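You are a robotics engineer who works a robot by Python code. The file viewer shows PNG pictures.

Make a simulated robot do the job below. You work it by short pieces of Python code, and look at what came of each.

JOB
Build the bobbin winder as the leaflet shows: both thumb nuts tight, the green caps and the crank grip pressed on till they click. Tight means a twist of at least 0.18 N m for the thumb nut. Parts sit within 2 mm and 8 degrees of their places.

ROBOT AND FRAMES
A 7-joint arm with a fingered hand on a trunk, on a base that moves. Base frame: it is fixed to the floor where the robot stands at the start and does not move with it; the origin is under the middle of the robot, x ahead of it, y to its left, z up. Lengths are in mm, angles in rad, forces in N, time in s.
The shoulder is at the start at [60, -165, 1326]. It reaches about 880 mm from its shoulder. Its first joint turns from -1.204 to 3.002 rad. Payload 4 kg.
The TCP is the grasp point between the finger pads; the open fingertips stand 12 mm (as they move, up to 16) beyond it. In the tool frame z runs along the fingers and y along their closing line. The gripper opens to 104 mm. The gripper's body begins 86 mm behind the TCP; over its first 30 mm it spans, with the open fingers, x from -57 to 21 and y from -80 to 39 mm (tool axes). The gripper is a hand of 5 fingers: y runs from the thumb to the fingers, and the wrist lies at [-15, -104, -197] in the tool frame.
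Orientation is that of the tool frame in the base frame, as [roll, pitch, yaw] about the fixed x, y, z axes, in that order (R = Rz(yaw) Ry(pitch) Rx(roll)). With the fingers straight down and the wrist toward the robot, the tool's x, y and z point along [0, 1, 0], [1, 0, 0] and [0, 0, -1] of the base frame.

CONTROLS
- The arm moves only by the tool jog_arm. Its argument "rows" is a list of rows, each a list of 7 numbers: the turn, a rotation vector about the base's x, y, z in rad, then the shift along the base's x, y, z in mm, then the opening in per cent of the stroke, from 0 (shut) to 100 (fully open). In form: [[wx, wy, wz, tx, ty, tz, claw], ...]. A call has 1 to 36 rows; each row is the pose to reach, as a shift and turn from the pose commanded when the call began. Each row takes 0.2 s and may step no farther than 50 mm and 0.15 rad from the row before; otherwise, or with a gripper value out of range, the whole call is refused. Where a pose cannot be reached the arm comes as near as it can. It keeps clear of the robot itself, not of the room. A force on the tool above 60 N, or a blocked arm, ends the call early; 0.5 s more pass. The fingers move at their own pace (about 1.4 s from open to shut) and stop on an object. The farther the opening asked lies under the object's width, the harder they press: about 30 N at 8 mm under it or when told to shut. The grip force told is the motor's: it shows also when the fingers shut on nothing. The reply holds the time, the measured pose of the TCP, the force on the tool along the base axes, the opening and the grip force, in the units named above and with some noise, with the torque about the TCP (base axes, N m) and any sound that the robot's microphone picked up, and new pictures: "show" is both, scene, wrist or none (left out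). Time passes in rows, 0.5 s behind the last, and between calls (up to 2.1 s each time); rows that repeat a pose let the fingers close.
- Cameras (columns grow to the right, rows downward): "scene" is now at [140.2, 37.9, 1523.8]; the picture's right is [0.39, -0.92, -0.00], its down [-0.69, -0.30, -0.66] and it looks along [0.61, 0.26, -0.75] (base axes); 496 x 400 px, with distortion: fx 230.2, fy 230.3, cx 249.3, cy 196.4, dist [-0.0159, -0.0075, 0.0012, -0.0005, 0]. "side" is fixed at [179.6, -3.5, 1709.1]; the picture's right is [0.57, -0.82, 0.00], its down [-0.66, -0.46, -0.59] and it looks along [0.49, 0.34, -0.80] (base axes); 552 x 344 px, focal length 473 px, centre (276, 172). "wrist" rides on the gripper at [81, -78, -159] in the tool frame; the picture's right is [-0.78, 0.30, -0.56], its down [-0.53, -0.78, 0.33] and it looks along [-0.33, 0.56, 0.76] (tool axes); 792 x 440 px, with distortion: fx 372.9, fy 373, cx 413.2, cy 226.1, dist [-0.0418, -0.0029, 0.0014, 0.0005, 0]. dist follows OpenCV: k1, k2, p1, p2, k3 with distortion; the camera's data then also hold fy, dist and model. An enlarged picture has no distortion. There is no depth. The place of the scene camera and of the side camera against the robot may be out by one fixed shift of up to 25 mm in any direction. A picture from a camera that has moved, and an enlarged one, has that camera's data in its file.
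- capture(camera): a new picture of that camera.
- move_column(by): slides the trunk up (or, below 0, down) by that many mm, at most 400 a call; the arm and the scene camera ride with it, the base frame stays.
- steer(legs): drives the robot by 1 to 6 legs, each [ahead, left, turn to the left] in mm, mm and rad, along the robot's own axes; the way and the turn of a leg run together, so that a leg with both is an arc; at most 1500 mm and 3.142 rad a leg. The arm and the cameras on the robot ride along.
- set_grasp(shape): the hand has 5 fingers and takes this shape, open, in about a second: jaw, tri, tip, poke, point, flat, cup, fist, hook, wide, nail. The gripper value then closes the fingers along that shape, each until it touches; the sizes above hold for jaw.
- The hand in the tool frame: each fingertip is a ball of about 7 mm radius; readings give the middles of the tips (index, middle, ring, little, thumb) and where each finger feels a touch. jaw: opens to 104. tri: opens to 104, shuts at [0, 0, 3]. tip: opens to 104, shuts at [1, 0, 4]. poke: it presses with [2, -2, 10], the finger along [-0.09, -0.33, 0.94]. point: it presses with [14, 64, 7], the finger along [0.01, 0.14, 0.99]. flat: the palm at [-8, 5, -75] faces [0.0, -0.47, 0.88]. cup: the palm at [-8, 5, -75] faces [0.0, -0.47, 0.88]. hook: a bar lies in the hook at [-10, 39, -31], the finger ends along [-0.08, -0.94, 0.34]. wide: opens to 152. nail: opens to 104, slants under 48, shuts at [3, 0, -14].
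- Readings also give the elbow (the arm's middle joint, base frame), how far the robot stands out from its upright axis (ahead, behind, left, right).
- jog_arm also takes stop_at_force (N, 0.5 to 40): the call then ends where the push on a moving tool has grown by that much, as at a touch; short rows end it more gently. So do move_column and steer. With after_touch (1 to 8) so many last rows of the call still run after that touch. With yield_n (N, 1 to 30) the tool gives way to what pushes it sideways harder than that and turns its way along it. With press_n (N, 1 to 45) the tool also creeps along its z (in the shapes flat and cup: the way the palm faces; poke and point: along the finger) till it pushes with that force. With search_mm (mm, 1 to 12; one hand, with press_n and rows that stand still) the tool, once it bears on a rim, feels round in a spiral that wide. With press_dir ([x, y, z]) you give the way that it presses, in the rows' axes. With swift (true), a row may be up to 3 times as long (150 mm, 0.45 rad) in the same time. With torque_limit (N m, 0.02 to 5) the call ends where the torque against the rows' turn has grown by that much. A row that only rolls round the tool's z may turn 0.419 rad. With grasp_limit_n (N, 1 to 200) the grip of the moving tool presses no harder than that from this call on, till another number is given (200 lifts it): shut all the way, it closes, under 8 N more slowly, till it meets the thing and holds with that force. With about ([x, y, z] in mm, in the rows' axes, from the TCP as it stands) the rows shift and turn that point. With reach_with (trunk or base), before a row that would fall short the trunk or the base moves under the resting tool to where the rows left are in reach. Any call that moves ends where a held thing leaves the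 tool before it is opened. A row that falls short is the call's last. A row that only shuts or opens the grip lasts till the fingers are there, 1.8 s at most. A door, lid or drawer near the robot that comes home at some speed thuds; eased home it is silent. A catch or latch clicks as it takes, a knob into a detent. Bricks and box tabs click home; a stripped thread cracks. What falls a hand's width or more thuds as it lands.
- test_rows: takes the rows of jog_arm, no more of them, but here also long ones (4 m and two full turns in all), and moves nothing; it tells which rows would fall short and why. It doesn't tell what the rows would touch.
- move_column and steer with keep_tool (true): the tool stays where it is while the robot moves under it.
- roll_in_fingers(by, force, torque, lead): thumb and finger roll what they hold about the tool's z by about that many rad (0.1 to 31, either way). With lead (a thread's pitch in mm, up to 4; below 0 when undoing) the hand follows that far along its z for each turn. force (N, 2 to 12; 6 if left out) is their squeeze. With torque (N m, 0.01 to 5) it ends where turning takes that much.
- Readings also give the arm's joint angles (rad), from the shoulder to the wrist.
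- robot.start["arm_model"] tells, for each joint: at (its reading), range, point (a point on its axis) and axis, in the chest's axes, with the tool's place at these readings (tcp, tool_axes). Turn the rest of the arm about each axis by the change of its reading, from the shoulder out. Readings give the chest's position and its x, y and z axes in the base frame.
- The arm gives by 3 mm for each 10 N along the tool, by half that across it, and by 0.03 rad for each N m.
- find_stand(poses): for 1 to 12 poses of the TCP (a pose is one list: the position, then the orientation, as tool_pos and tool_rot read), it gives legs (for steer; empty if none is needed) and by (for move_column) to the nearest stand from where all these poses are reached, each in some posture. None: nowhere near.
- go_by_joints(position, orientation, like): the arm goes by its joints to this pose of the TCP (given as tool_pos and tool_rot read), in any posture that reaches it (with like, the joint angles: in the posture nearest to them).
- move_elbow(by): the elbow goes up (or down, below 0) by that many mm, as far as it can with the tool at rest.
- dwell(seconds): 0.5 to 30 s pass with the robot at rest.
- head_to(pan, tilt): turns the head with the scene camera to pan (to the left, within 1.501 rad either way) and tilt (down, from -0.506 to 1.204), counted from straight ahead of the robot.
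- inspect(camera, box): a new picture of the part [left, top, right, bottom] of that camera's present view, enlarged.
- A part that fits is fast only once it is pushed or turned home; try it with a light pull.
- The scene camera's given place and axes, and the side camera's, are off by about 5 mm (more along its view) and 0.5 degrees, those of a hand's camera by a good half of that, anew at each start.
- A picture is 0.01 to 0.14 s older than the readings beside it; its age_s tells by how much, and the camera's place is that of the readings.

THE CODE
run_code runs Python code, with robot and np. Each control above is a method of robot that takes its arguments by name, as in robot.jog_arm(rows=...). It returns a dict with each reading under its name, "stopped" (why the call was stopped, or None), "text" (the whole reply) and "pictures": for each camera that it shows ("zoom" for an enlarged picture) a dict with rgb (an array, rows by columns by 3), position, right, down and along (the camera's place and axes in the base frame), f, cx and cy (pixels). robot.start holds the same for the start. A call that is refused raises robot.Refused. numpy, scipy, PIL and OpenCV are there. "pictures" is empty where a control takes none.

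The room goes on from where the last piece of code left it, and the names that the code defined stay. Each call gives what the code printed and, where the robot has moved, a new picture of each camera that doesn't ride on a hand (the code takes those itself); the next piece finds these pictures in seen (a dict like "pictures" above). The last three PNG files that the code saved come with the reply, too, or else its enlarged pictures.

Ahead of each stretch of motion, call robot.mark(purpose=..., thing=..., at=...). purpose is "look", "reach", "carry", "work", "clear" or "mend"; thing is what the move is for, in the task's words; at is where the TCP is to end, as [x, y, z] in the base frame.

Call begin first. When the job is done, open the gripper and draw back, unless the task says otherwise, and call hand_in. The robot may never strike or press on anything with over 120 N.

Request:
begin()

```text
The code runs in /workdir/runs/start0.
time: 0.0
tool_pos: [254.7, 179.9, 979.6]
tool_rot: [-3.141, 0.0, 1.572]
force: [0.2, 0.2, -0.3]
torque: [-0.01, -0.01, 0.0]
finger_gap: 103.8
gripper_force: 0.0
shape: jaw
fingertips: [[5.2, 57.5, 3.3], [-10.9, 59.0, 4.3], [-28.0, 59.3, 0.3], [-42.6, 56.5, -19.1], [0.0, -58.4, 2.3]]
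joint angles: [0.119, -0.155, -1.339, 2.061, -0.609, -1.998, 1.021]
elbow: [106.3, -90.5, 994.9]
trunk travel left (down, up): [-821.0, 89.0]
robot x, y, heading: [0.8, -2.8, -0.004]
stands out: [331.0, 240.0, 240.0, 240.0]
chest position: [1.7, 0.2, 1326.3]
chest axes: [[1.0, 0.0, -0.0007], [0.0, 1.0, 0.0002], [0.0007, -0.0002, 1.0]]
head pan, tilt: [0.405, 0.85]
at 0 s; pictures: scene, side
```

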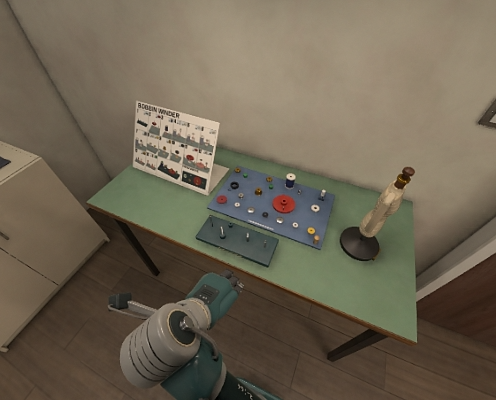

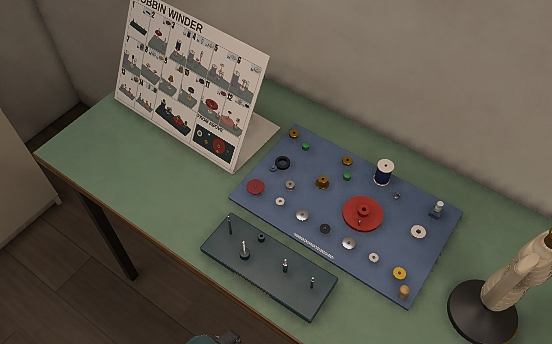

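```python
import numpy as np, cv2, os
from PIL import Image
print(robot.start.keys())
print(robot.start['arm_model'])
def save(p,name):
    Image.fromarray(p['rgb']).save(name)
r=robot.inspect(camera='side',box=[105,0,285,180]); print(r['text']); save(r['pictures']['zoom'],'a.png')
r=robot.inspect(camera='scene',box=[125,95,230,200]); save(r['pictures']['zoom'],'b.png')
r=robot.inspect(camera='side',box=[190,110,470,330]); save(r['pictures']['zoom'],'c.png')
print({k:v for k,v in r['pictures']['zoom'].items() if k!='rgb'}, r['pictures']['zoom']['rgb'].shape)
```

```text
dict_keys(['stopped', 'text', 'time', 'tool_pos', 'tool_rot', 'force', 'torque', 'finger_gap', 'gripper_force', 'shape', 'fingertips', 'joint angles', 'elbow', 'trunk travel left (down, up)', 'robot x, y, heading', 'stands out', 'chest position', 'chest axes', 'head pan, tilt', 'pictures', 'arm_model'])
{'at': [0.11851, -0.15464, -1.33919, 2.06071, -0.60895, -1.99858, 1.02049], 'range': [[-1.15192, 2.96706], [-0.40143, 2.56563], [-2.56563, 2.56563], [0.03491, 2.51327], [-2.86234, 2.86234], [-2.00713, 2.00713], [-3.00197, 3.00197]], 'point': [[59.0, -94.8, 0.0], [59.0, -164.8, 0.0], [71.0, -149.1, -100.1], [103.2, -93.2, -330.1], [120.6, -2.0, -282.6], [148.9, 166.9, -148.3], [182.0, 166.9, -192.2]], 'axis': [[0.0, -1.0, 0.0002], [-0.9929, 0.0, -0.119], [0.1176, 0.1538, -0.9811], [0.9706, -0.2267, 0.0808], [0.13, 0.7762, 0.6169], [0.6802, -0.5225, 0.5141], [0.6025, -0.001, -0.7981]], 'slides': [False, False, False, False, False, False, False], 'tcp': [253.5, 181.7, -345.5], 'tool_axes': [[0.0002, 1.0, -0.0011], [1.0, -0.0002, 0.0008], [0.0008, -0.0011, -1.0]]}
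1.91 times; it has an f, cx and cy of its own
{'position': array([ 179.6,   -3.5, 1709.1]), 'right': array([ 0.5702, -0.8215,  0.    ]), 'down': array([-0.661 , -0.4587, -0.5939]), 'along': array([ 0.4879,  0.3386, -0.8046]), 'f': 738.9, 'cx': 191.6, 'cy': 96.9, 'age_s': 0.082} (344, 552, 3)
at 0 s; pictures: a.png, b.png, c.png
```

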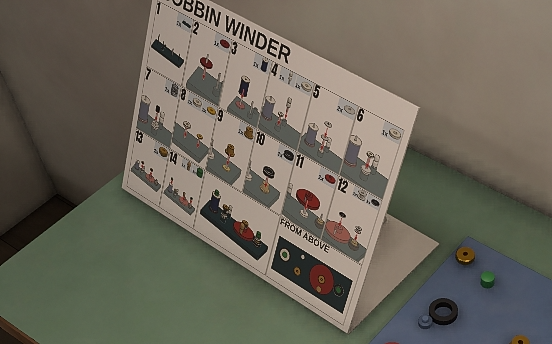

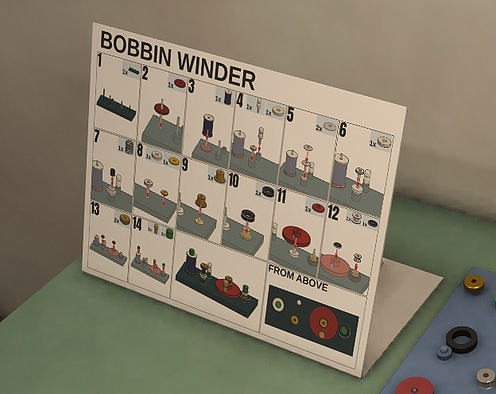

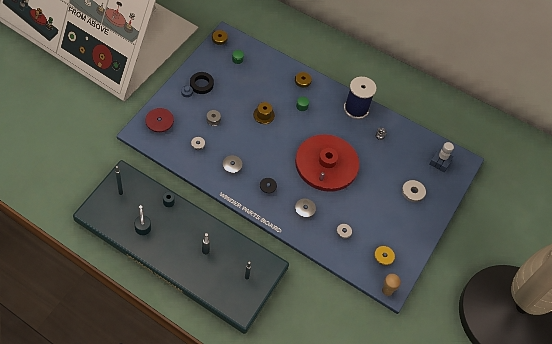

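```python
def zoom(cam,box,name=None,scale=2):
    r=robot.inspect(camera=cam,box=[int(round(b)) for b in box]); p=r['pictures']['zoom']
    if name:
        im=Image.fromarray(p['rgb']); im=im.resize((int(im.width*scale),int(im.height*scale)),Image.LANCZOS); im.save(name)
    return p
zoom('side',[115,0,207,58],'a.png')
zoom('side',[180,22,272,80],'b.png')
zoom('side',[110,42,202,100],'c.png')
```

```text
at 0 s; pictures: a.png, b.png, c.png
```

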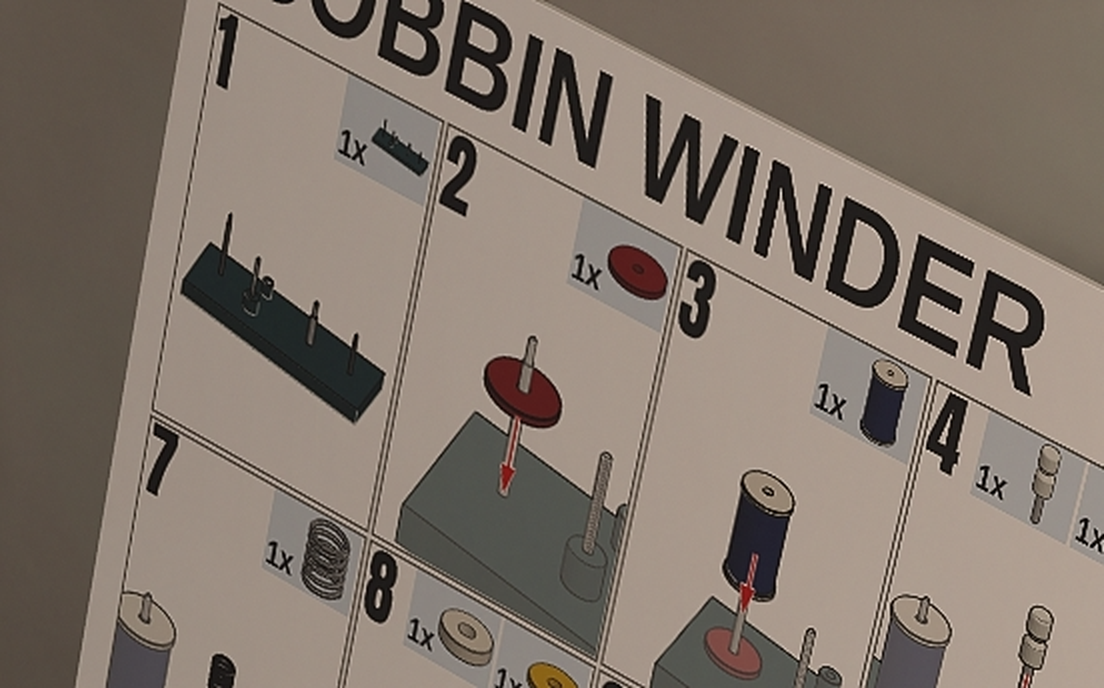

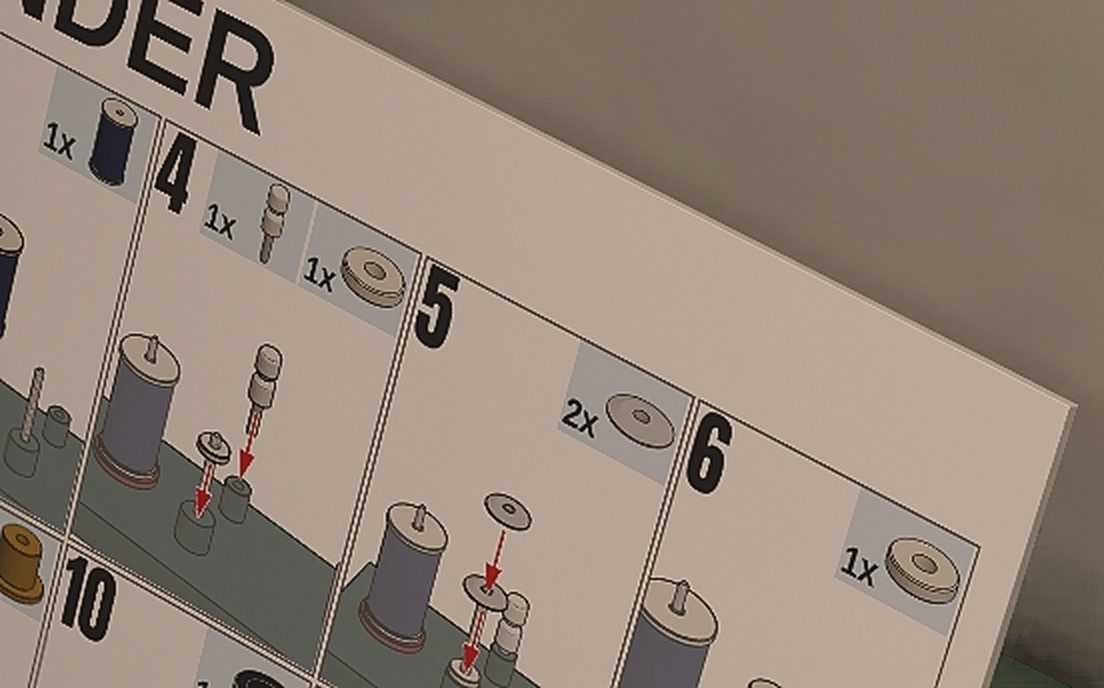

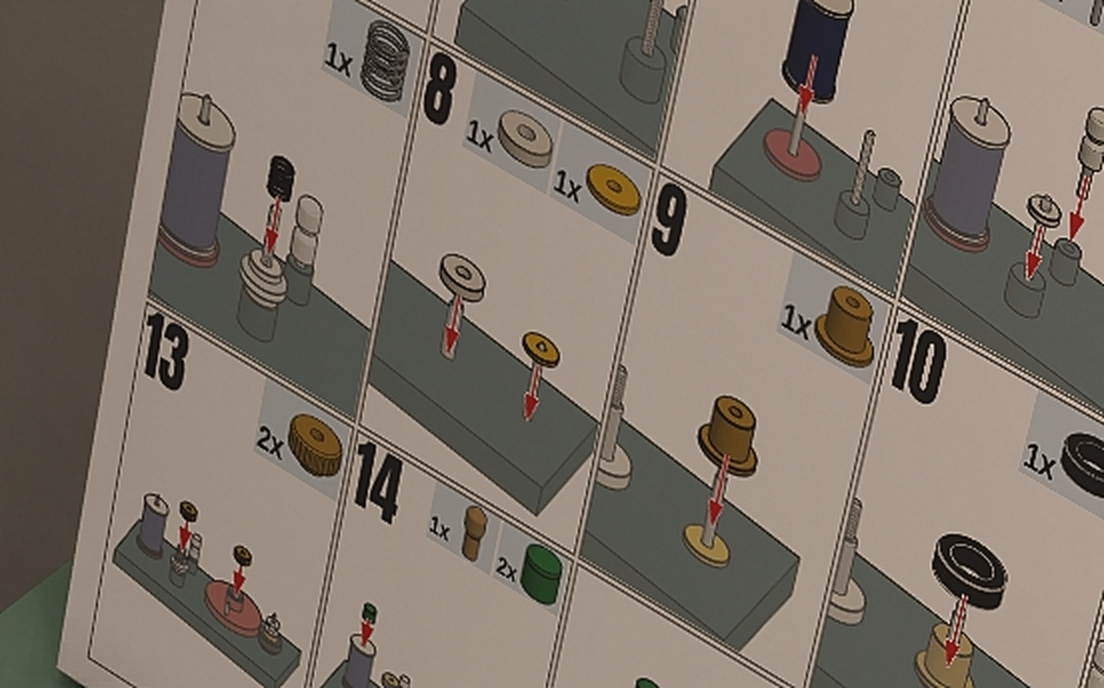

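```python
zoom('side',[170,68,262,126],'a.png')
zoom('side',[110,78,202,136],'b.png')
zoom('side',[160,110,252,168],'c.png')
```

```text
at 0 s; pictures: a.png, b.png, c.png
```

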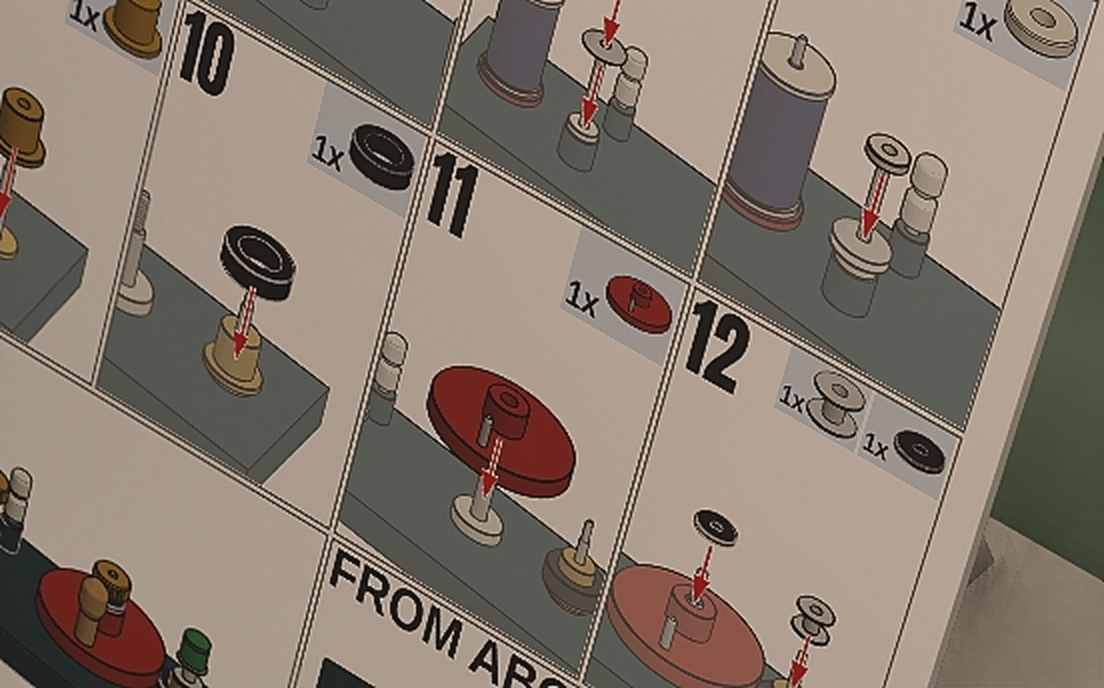

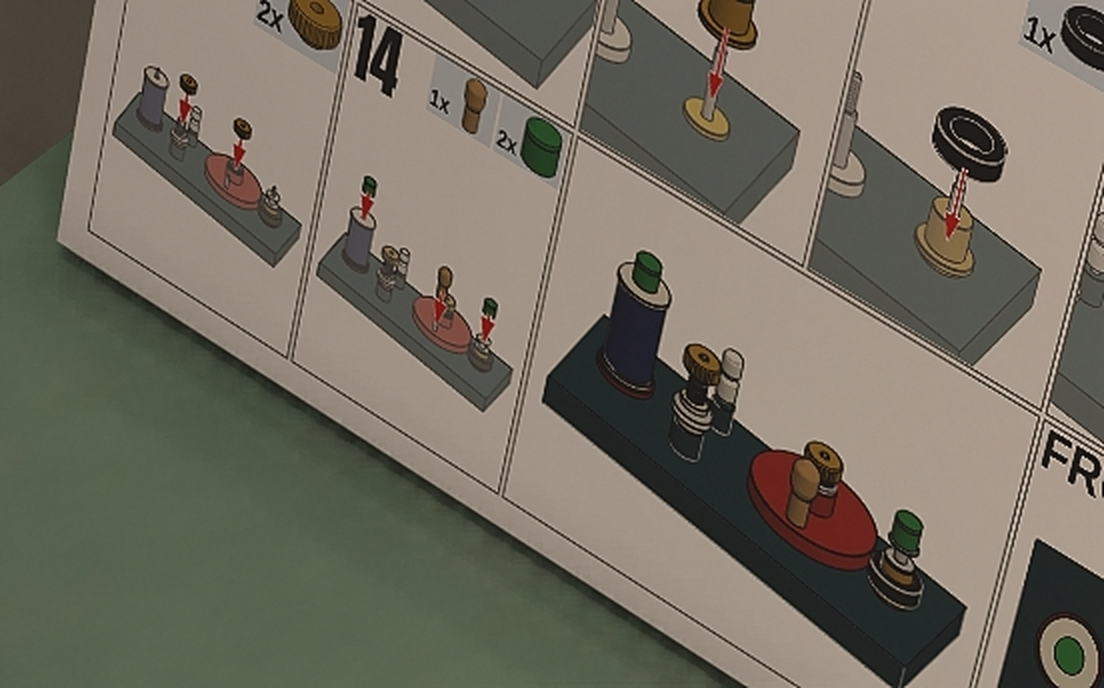

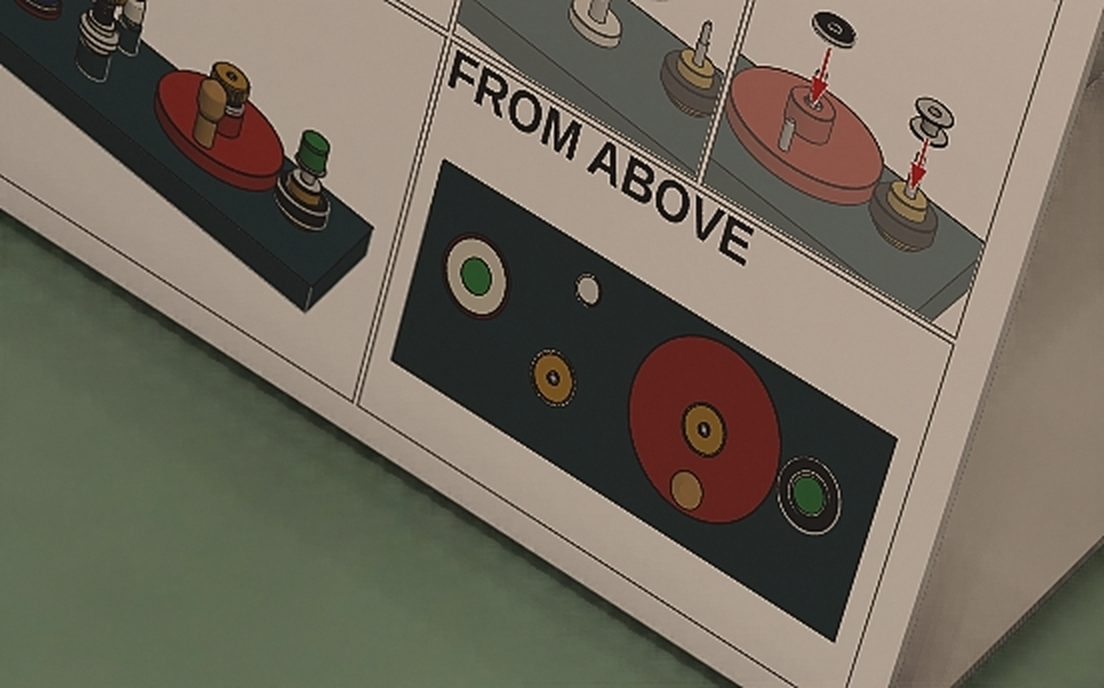

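```python
zoom('side',[235,115,355,190],'a.png')
zoom('side',[335,145,460,223],'b.png')
zoom('side',[320,220,450,312],'c.png')
```

```text
at 0 s; pictures: a.png, b.png, c.png
```

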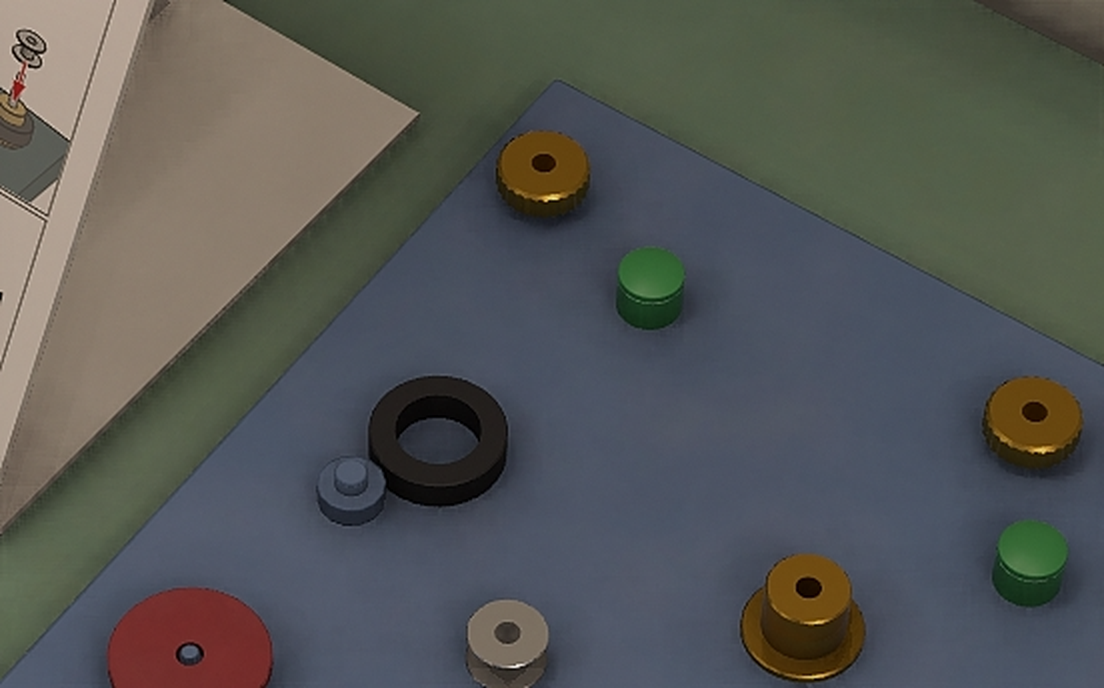

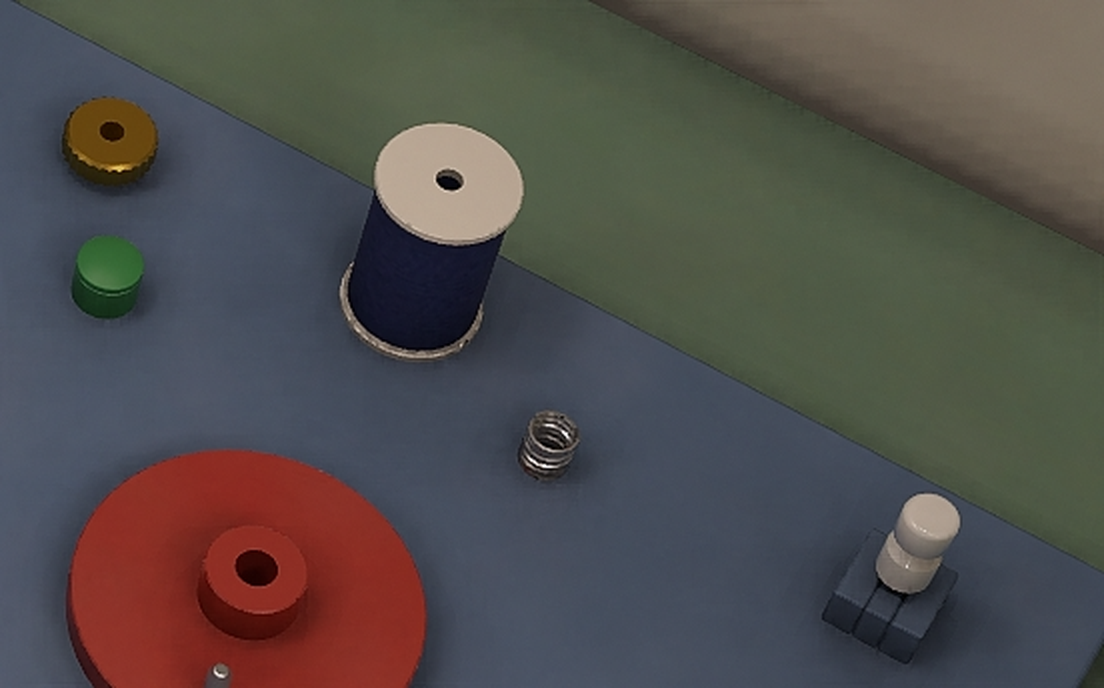

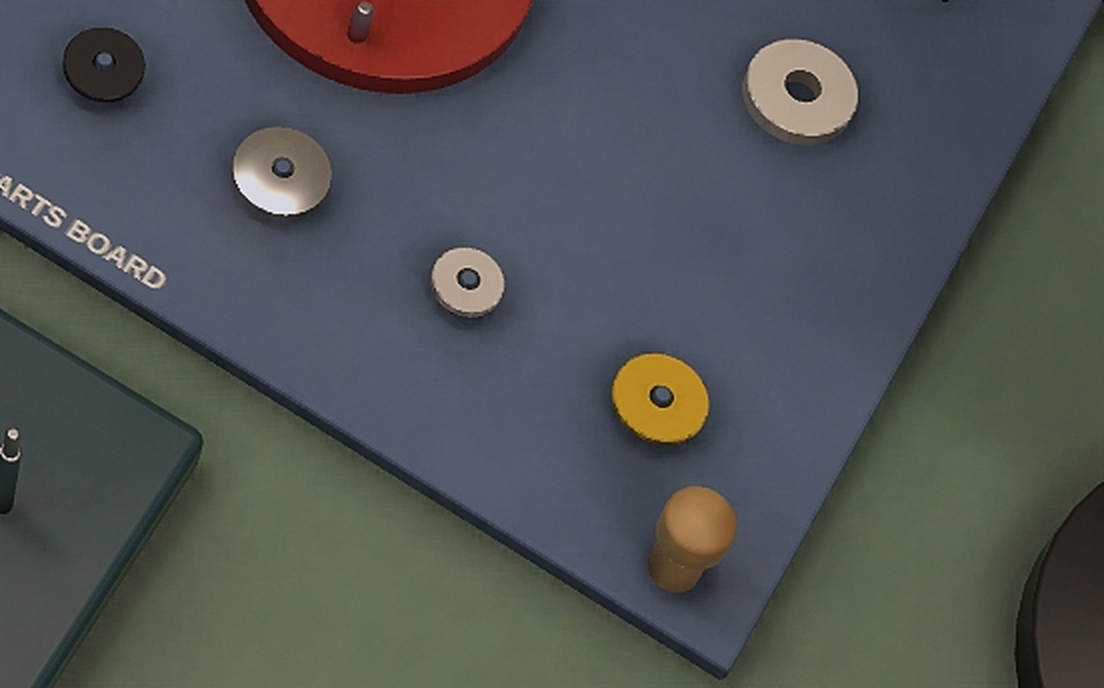

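```python
zoom('side',[190,205,350,325],'a.png')
zoom('side',[240,170,360,255],'b.png')
r=robot.capture(camera='wrist'); save(r['pictures']['wrist'],'c.png'); print(r['text'])
print({k:v for k,v in r['pictures']['wrist'].items() if k!='rgb'})
```

```text
taken
{'position': array([ 176.1,  261.5, 1139.3]), 'right': array([ 0.296 , -0.7752,  0.5581]), 'down': array([-0.7766, -0.5355, -0.3319]), 'along': array([ 0.5561, -0.3352, -0.7604]), 'f': 372.9, 'cx': 413.2, 'cy': 226.1, 'fy': 373.0, 'dist': array([-0.0418, -0.0029,  0.0014,  0.0005,  0.    ]), 'model': 'radial', 'age_s': 0.05}
at 0 s; pictures: a.png, b.png, c.png
```

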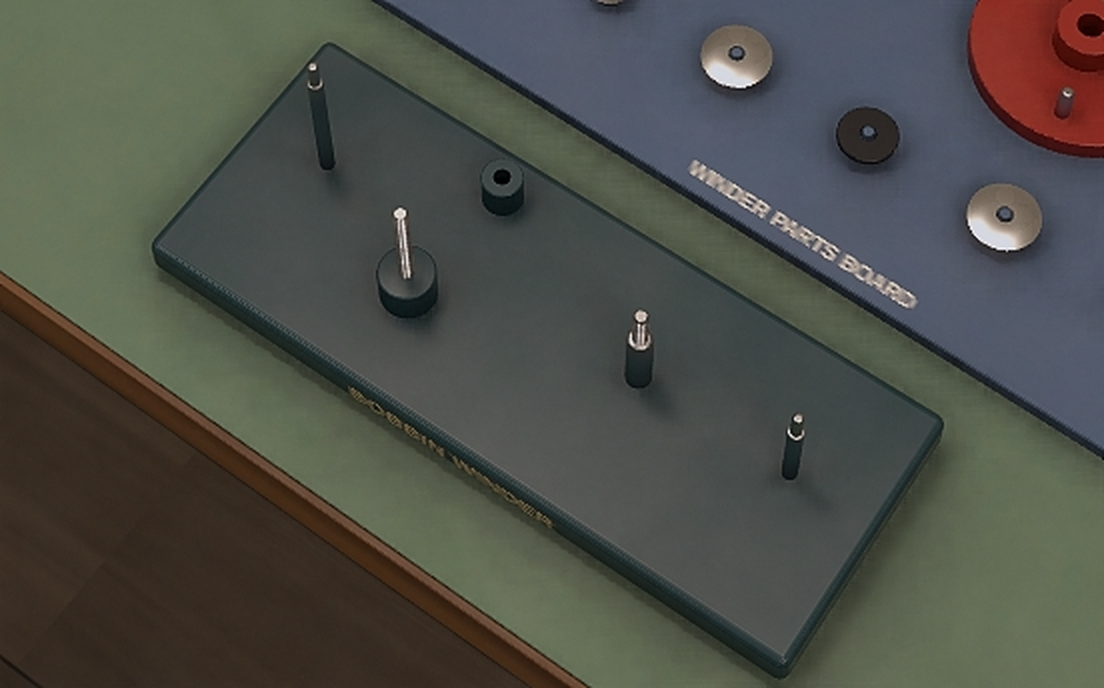

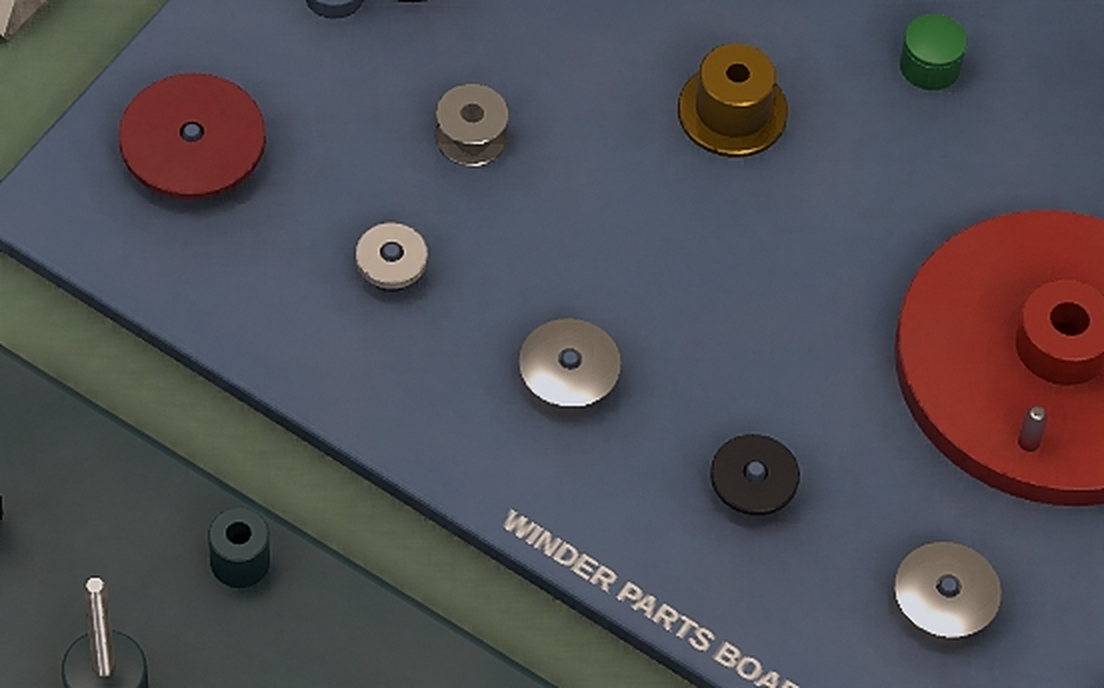

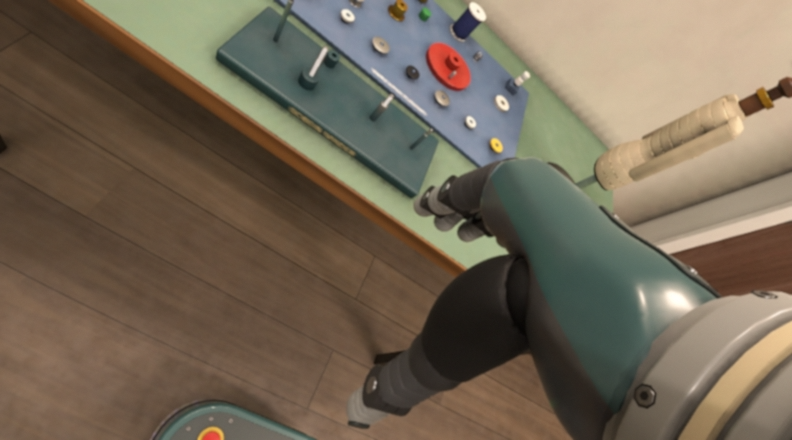

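```python
import time, pickle
from scipy.spatial.transform import Rotation as Rot
def camR(p): return np.array([p['right'],p['down'],p['along']])
def proj(p,X):
    X=np.atleast_2d(np.array(X,float)); c=(X-p['position'])@camR(p).T
    x=c[:,0]/c[:,2]; y=c[:,1]/c[:,2]
    if p.get('dist') is not None:
        k1,k2,p1,p2,k3=p['dist']; r2=x*x+y*y; rad=1+k1*r2+k2*r2**2+k3*r2**3
        x,y=x*rad+2*p1*x*y+p2*(r2+2*x*x), y*rad+p1*(r2+2*y*y)+2*p2*x*y
    return np.stack([p['f']*x+p['cx'],p.get('fy',p['f'])*y+p['cy']],1)
def ray(p,uv):
    uv=np.atleast_2d(np.array(uv,float))
    if p.get('dist') is not None:
        K=np.array([[p['f'],0,p['cx']],[0,p.get('fy',p['f']),p['cy']],[0,0,1]])
        xy=cv2.undistortPoints(uv.reshape(-1,1,2),K,np.array(p['dist'])).reshape(-1,2)
    else: xy=np.stack([(uv[:,0]-p['cx'])/p['f'],(uv[:,1]-p['cy'])/p.get('fy',p['f'])],1)
    d=np.c_[xy,np.ones(len(xy))]@np.linalg.inv(camR(p)).T
    return d/np.linalg.norm(d,axis=1)[:,None]
def onz(p,uv,z):
    d=ray(p,uv); t=(z-p['position'][2])/d[:,2]; return p['position']+d*t[:,None]
def tri(obs):
    A=np.zeros((3,3));b=np.zeros(3)
    for p,uv in obs:
        d=ray(p,uv)[0]; M=np.eye(3)-np.outer(d,d); A+=M; b+=M@p['position']
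    X=np.linalg.solve(A,b)
    return X,[float(np.linalg.norm(np.cross(X-p['position'],ray(p,uv)[0]))) for p,uv in obs]
def mosaic(cam,box,Z=6):
    base=robot.capture(camera=cam)['pictures'][cam]
    H,W=base['rgb'].shape[:2]; w=W/Z; h=H/Z
    nx=max(1,int(np.ceil((box[2]-box[0]-w)/(w*0.85)))+1); ny=max(1,int(np.ceil((box[3]-box[1]-h)/(h*0.85)))+1)
    tiles=[]
    for y in np.linspace(box[1],max(box[1],box[3]-h),ny):
        for x in np.linspace(box[0],max(box[0],box[2]-w),nx):
            x0=int(np.clip(x,0,W-w-1)); y0=int(np.clip(y,0,H-h-1))
            tiles.append(robot.inspect(camera=cam,box=[x0,y0,x0+int(round(w)),y0+int(h)])['pictures']['zoom'])
    f=base['f']*Z
    ext=[]
    for t in tiles:
        ext.append([(-t['cx'])/t['f']*f,(-t['cy'])/t['f']*f,(W-1-t['cx'])/t['f']*f,(H-1-t['cy'])/t['f']*f])
    ext=np.array(ext); x0,y0=np.floor(ext[:,:2].min(0)); x1,y1=np.ceil(ext[:,2:].max(0))
    size=(int(x1-x0),int(y1-y0)); acc=np.zeros((size[1],size[0],3),np.float32); ws=np.zeros((size[1],size[0]),np.float32)
    yy,xx=np.mgrid[:H,:W]; wt=(np.minimum(np.minimum(xx,W-1-xx),np.minimum(yy,H-1-yy))+0.01).astype(np.float32)
    for t in tiles:
        s=f/t['f']; M=np.array([[s,0,-t['cx']*s-x0],[0,s,-t['cy']*s-y0]])
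        wv=cv2.warpAffine(wt,M,size); acc+=cv2.warpAffine(t['rgb'].astype(np.float32),M,size,flags=cv2.INTER_CUBIC,borderMode=cv2.BORDER_REPLICATE)*wv[...,None]; ws+=wv
    img=np.clip(acc/np.maximum(ws,1e-6)[...,None],0,255).astype(np.uint8)
    t=tiles[0]
    out=dict(rgb=img,position=np.mean([t['position'] for t in tiles],0),right=np.mean([t['right'] for t in tiles],0),down=np.mean([t['down'] for t in tiles],0),along=np.mean([t['along'] for t in tiles],0),f=f,cx=-x0,cy=-y0)
    out['spread']=(np.std([t['position'] for t in tiles],0),np.std([t['along'] for t in tiles],0))
    return out
t0=time.time()
M0={}
M0['side']=mosaic('side',[195,115,470,328]); print(time.time()-t0)
M0['scene']=mosaic('scene',[190,160,340,272]); print(time.time()-t0)
M0['wrist']=mosaic('wrist',[210,0,545,200]); print(time.time()-t0)
for k,n in zip(M0,'abc'):
    save(M0[k],n+'.png'); print(k,M0[k]['rgb'].shape,M0[k]['spread'])
```

```text
7.7715089321136475
9.594194412231445
17.388116598129272
side (1275, 1651, 3) (array([5.68434189e-14, 0.00000000e+00, 6.82121026e-13]), array([1.11022302e-16, 1.66533454e-16, 3.33066907e-16]))
scene (675, 903, 3) (array([0., 0., 0.]), array([0., 0., 0.]))
wrist (1243, 2097, 3) (array([5.68434189e-14, 0.00000000e+00, 2.27373675e-13]), array([1.11022302e-16, 0.00000000e+00, 1.11022302e-16]))
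at 0 s; pictures: a.png, b.png
```

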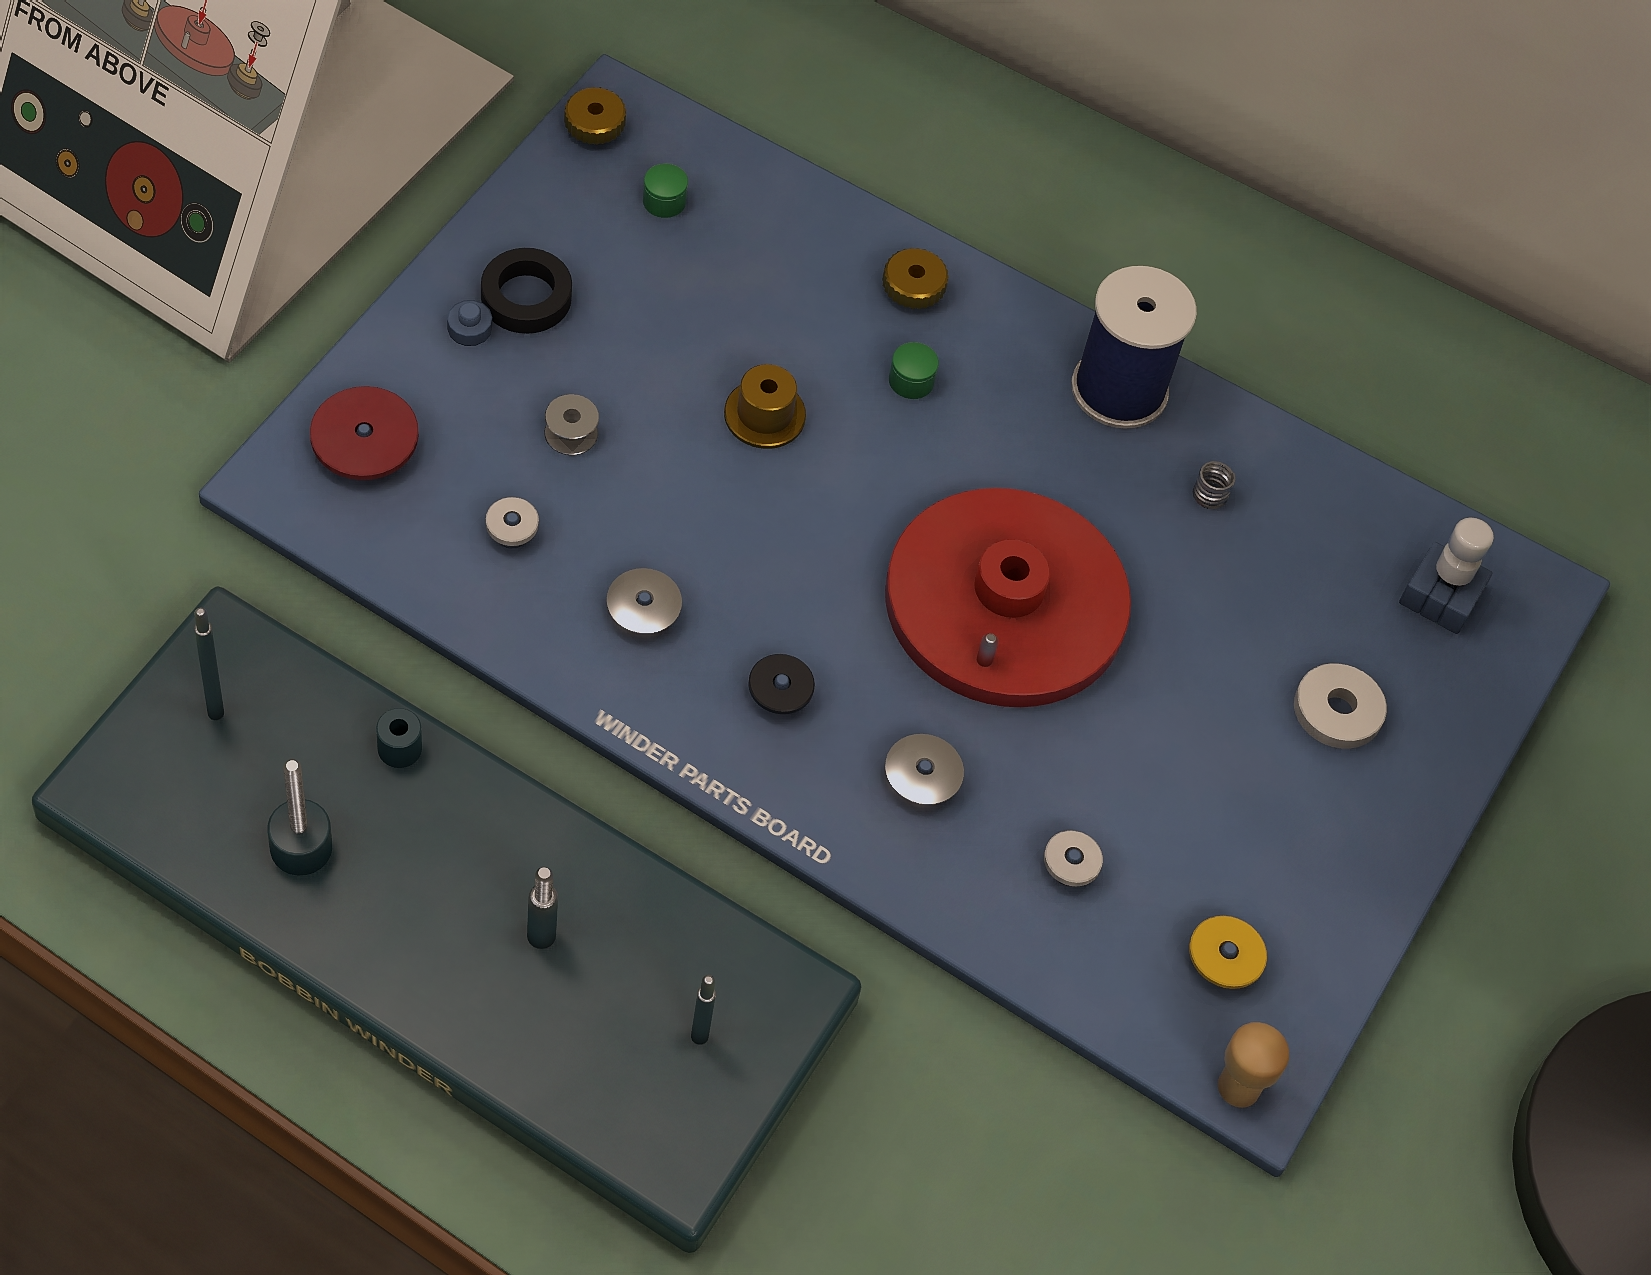

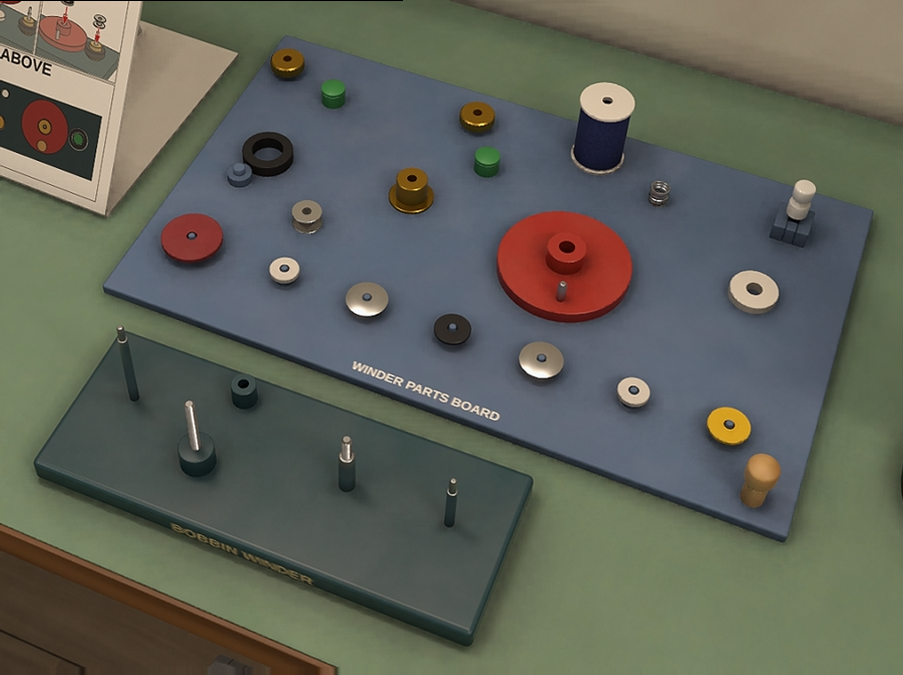

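View /workdir/runs/start0/c.png

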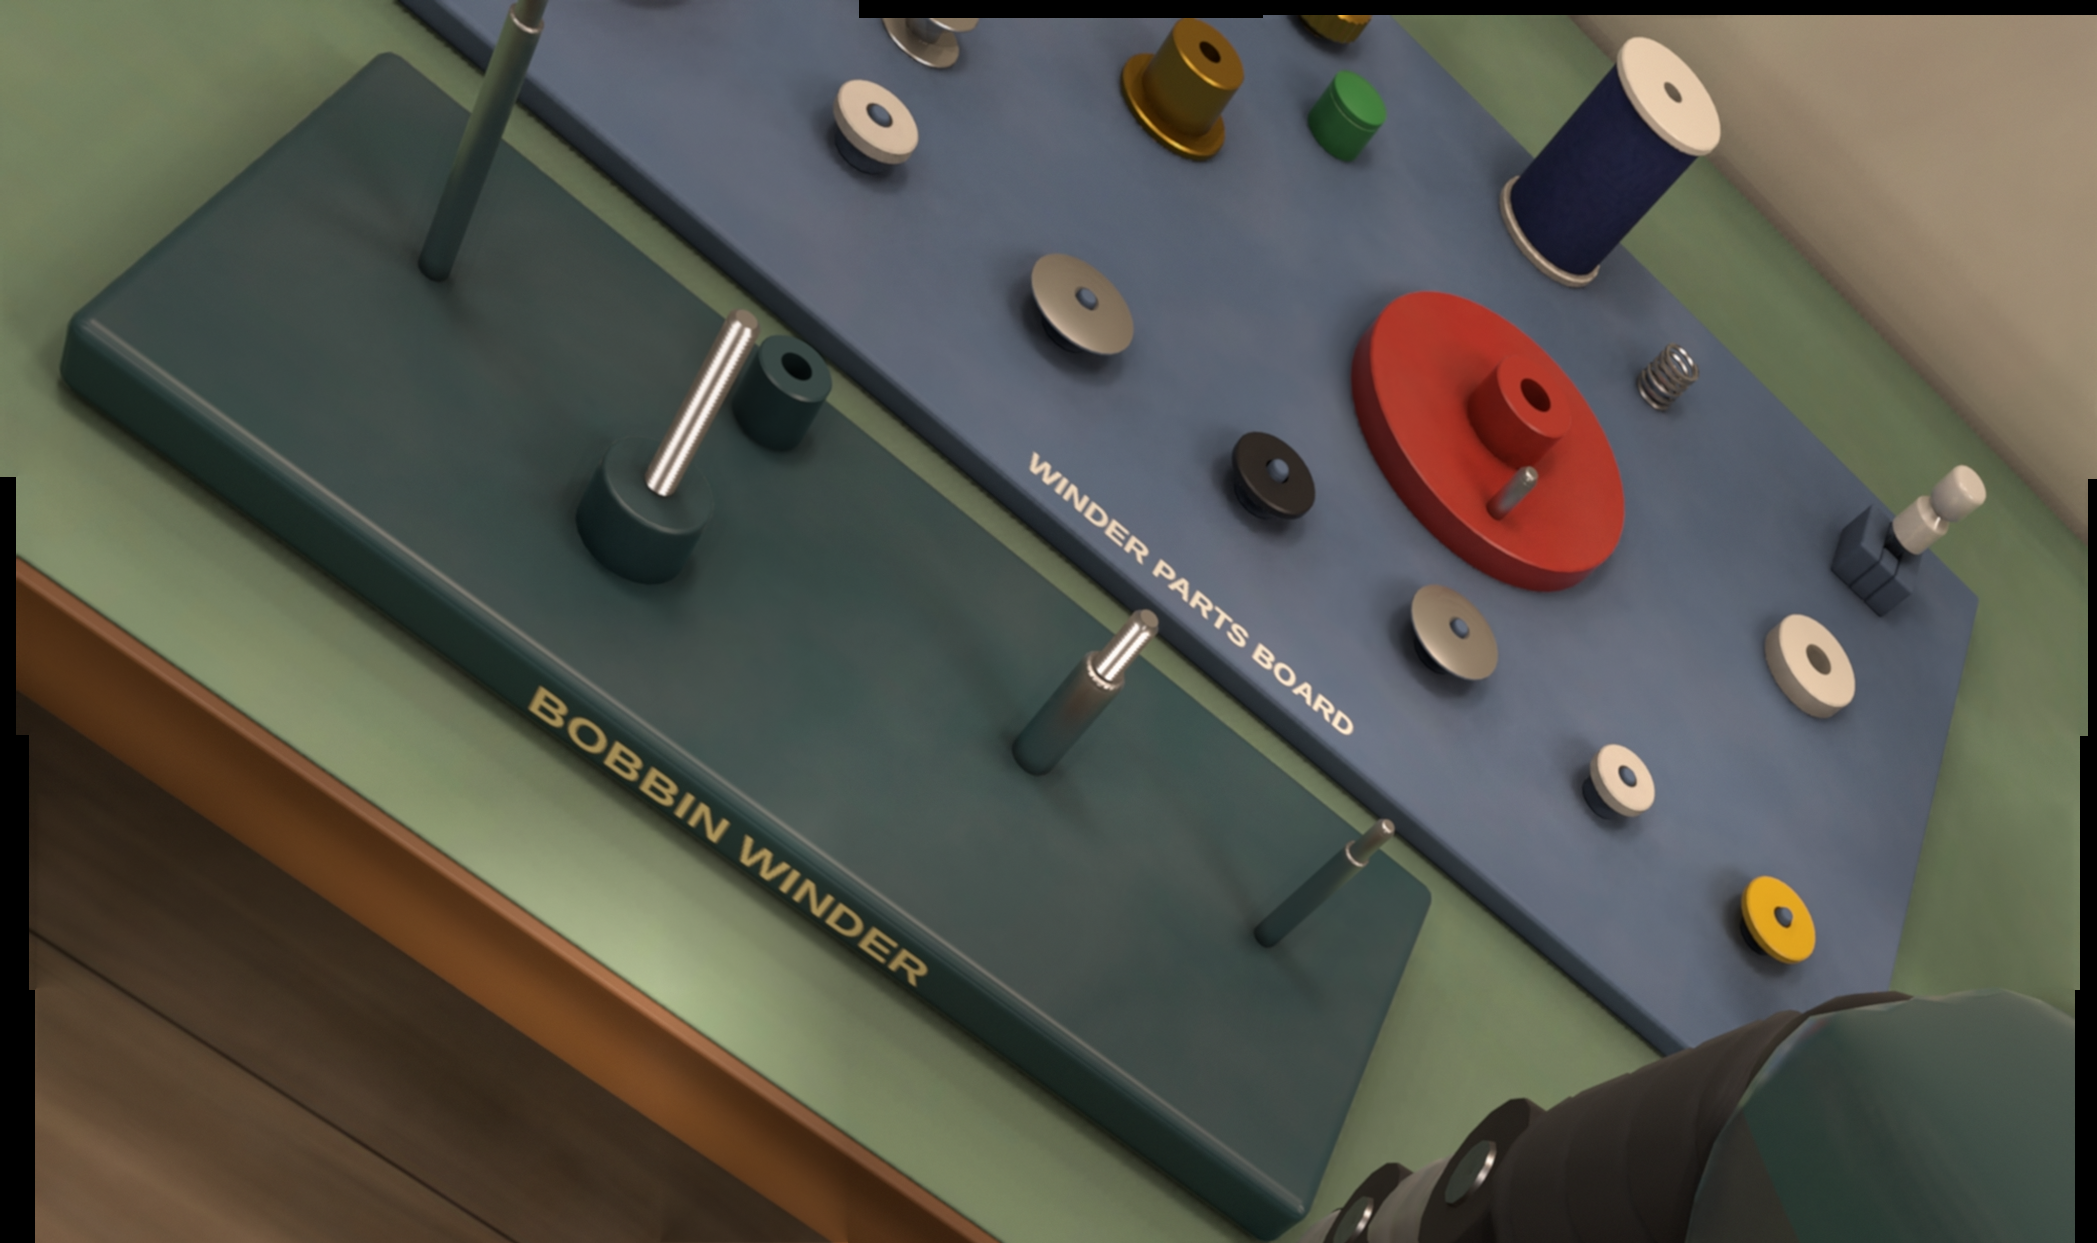

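```python
from scipy.optimize import least_squares
np.set_printoptions(precision=2,suppress=True,linewidth=160)
F={'A':[(200,611),(121,329),None],'B':[(292,765),(189,404),(742,320)],'C':[(544,873),(346,439),(1145,621)],'D':[(708,980),(453,481),(1386,826)],
'sock':[(399,727),(244,383),(796,366)],'felt':[(364,429),(192,236),None],'w1':[(512,518),(284,268),(880,114)],'d1':[(644,597),(367,297),(1087,297)],
'black':[(782,680),(452,326),(1279,467)],'d2':[(925,766),(541,357),(1460,626)],'w2':[(1074,855),(633,389),(1628,775)],'yellow':[(1229,949),(729,424),(1785,915)],
'big':[(1342,701),(754,289),(1818,659)],'wheel':[(1015,568),(567,247),(1535,395)],'crank':[(990,638),(562,284),(1530,473)],'spool':[(1146,304),(607,100),(1673,92)],
'hub':[(769,386),(412,178),(1210,52)],'nut1':[(595,108),(287,58),None],'nut2':[(916,271),(477,111),None],'cap1':[(666,181),(333,89),None],'cap2':[(915,360),(487,156),(1359,96)],
'bobbin':[(572,415),(307,211),None],'tyre':[(526,283),(268,150),None],'spring':[(1216,476),(660,188),(1683,361)],'guide':[(1472,533),(805,188),(1965,485)],'grip':[(1258,1043),(763,466),None],
'cNL':[(200,495),(104,289),None],'cFL':[(604,54),(285,36),None],'cFR':[(1609,582),(873,211),(1978,599)],'cNR':[(1282,1171),(786,537),None],'ped':[(470,312),(240,168),None]}
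cams=[M0['side'],M0['scene'],M0['wrist']]
def adj(p,dt,dr):
    q=dict(p); R=Rot.from_rotvec(dr).as_matrix(); q['position']=p['position']+dt
    for k in ('right','down','along'): q[k]=R@p[k]
    return q
names=list(F)
X0=np.array([tri([(c,u) for c,u in zip(cams,F[n]) if u])[0] for n in names])
def res(x):
    cs=[adj(c,x[6*i:6*i+3]+(x[18:21] if i<2 else 0),x[6*i+3:6*i+6]) for i,c in enumerate(cams)]
    X=x[21:].reshape(-1,3); r=[]
    for n,Xn in zip(names,X):
        for c,u in zip(cs,F[n]):
            if u: r+=list((proj(c,Xn)[0]-u)/0.8)
    for i,(s,a) in enumerate([(5,.009),(5,.009),(2.5,.005)]):
        r+=list(x[6*i:6*i+3]/s)+list(x[6*i+3:6*i+6]/a)
    r+=list(x[18:21]/12)
    return np.array(r)
s=least_squares(res,np.r_[np.zeros(21),X0.ravel()],x_scale='jac')
print(s.cost,len(s.fun)); print(s.x[:18].reshape(3,6)*[1,1,1,1000,1000,1000],s.x[18:21])
P0=dict(zip(names,s.x[21:].reshape(-1,3)))
for n in names: print(n,P0[n])
cams0=[adj(c,s.x[6*i:6*i+3]+(s.x[18:21] if i<2 else 0),s.x[6*i+3:6*i+6]) for i,c in enumerate(cams)]
```

```text
14.120082703625933 183
[[-1.03 -1.78  4.25 -4.35  2.43 -2.85]
 [ 2.29  2.31 -6.23  0.91 -4.73  0.97]
 [-0.31 -0.13  0.5   0.67  0.66  0.43]] [  7.25   3.06 -11.41]
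A [546.23 364.72 854.31]
B [519.38 305.55 847.35]
C [539.26 216.25 836.08]
D [538.67 151.56 834.99]
sock [570.42 298.91 803.56]
felt [676.55 392.34 786.74]
w1 [673.39 320.19 790.25]
d1 [672.45 259.71 790.42]
black [671.67 199.29 790.4 ]
d2 [670.31 138.62 791.1 ]
w2 [669.37  78.13 791.23]
yellow [668.04  17.6  791.31]
big [782.64  26.55 786.95]
wheel [754.55 149.53 803.36]
crank [721.75 142.54 805.12]
spool [867.17 159.32 836.03]
hub [776.3  269.03 799.02]
nut1 [862.96 407.02 791.48]
nut2 [860.63 250.79 796.3 ]
cap1 [849.88 362.71 786.57]
cap2 [823.98 230.03 792.92]
bobbin [727.28 328.42 788.64]
tyre [772.93 381.   785.49]
spring [840.81 107.42 794.32]
guide [850.37  15.44 823.56]
grip [631.13  -5.57 814.08]
cNL [626.1  436.29 764.76]
cFL [906.46 430.07 771.21]
cFR [892.7  -35.21 779.45]
cNR [611.98 -31.43 780.21]
ped [745.78 389.9  788.89]
at 0 s; pictures: none, as the robot has not moved
```

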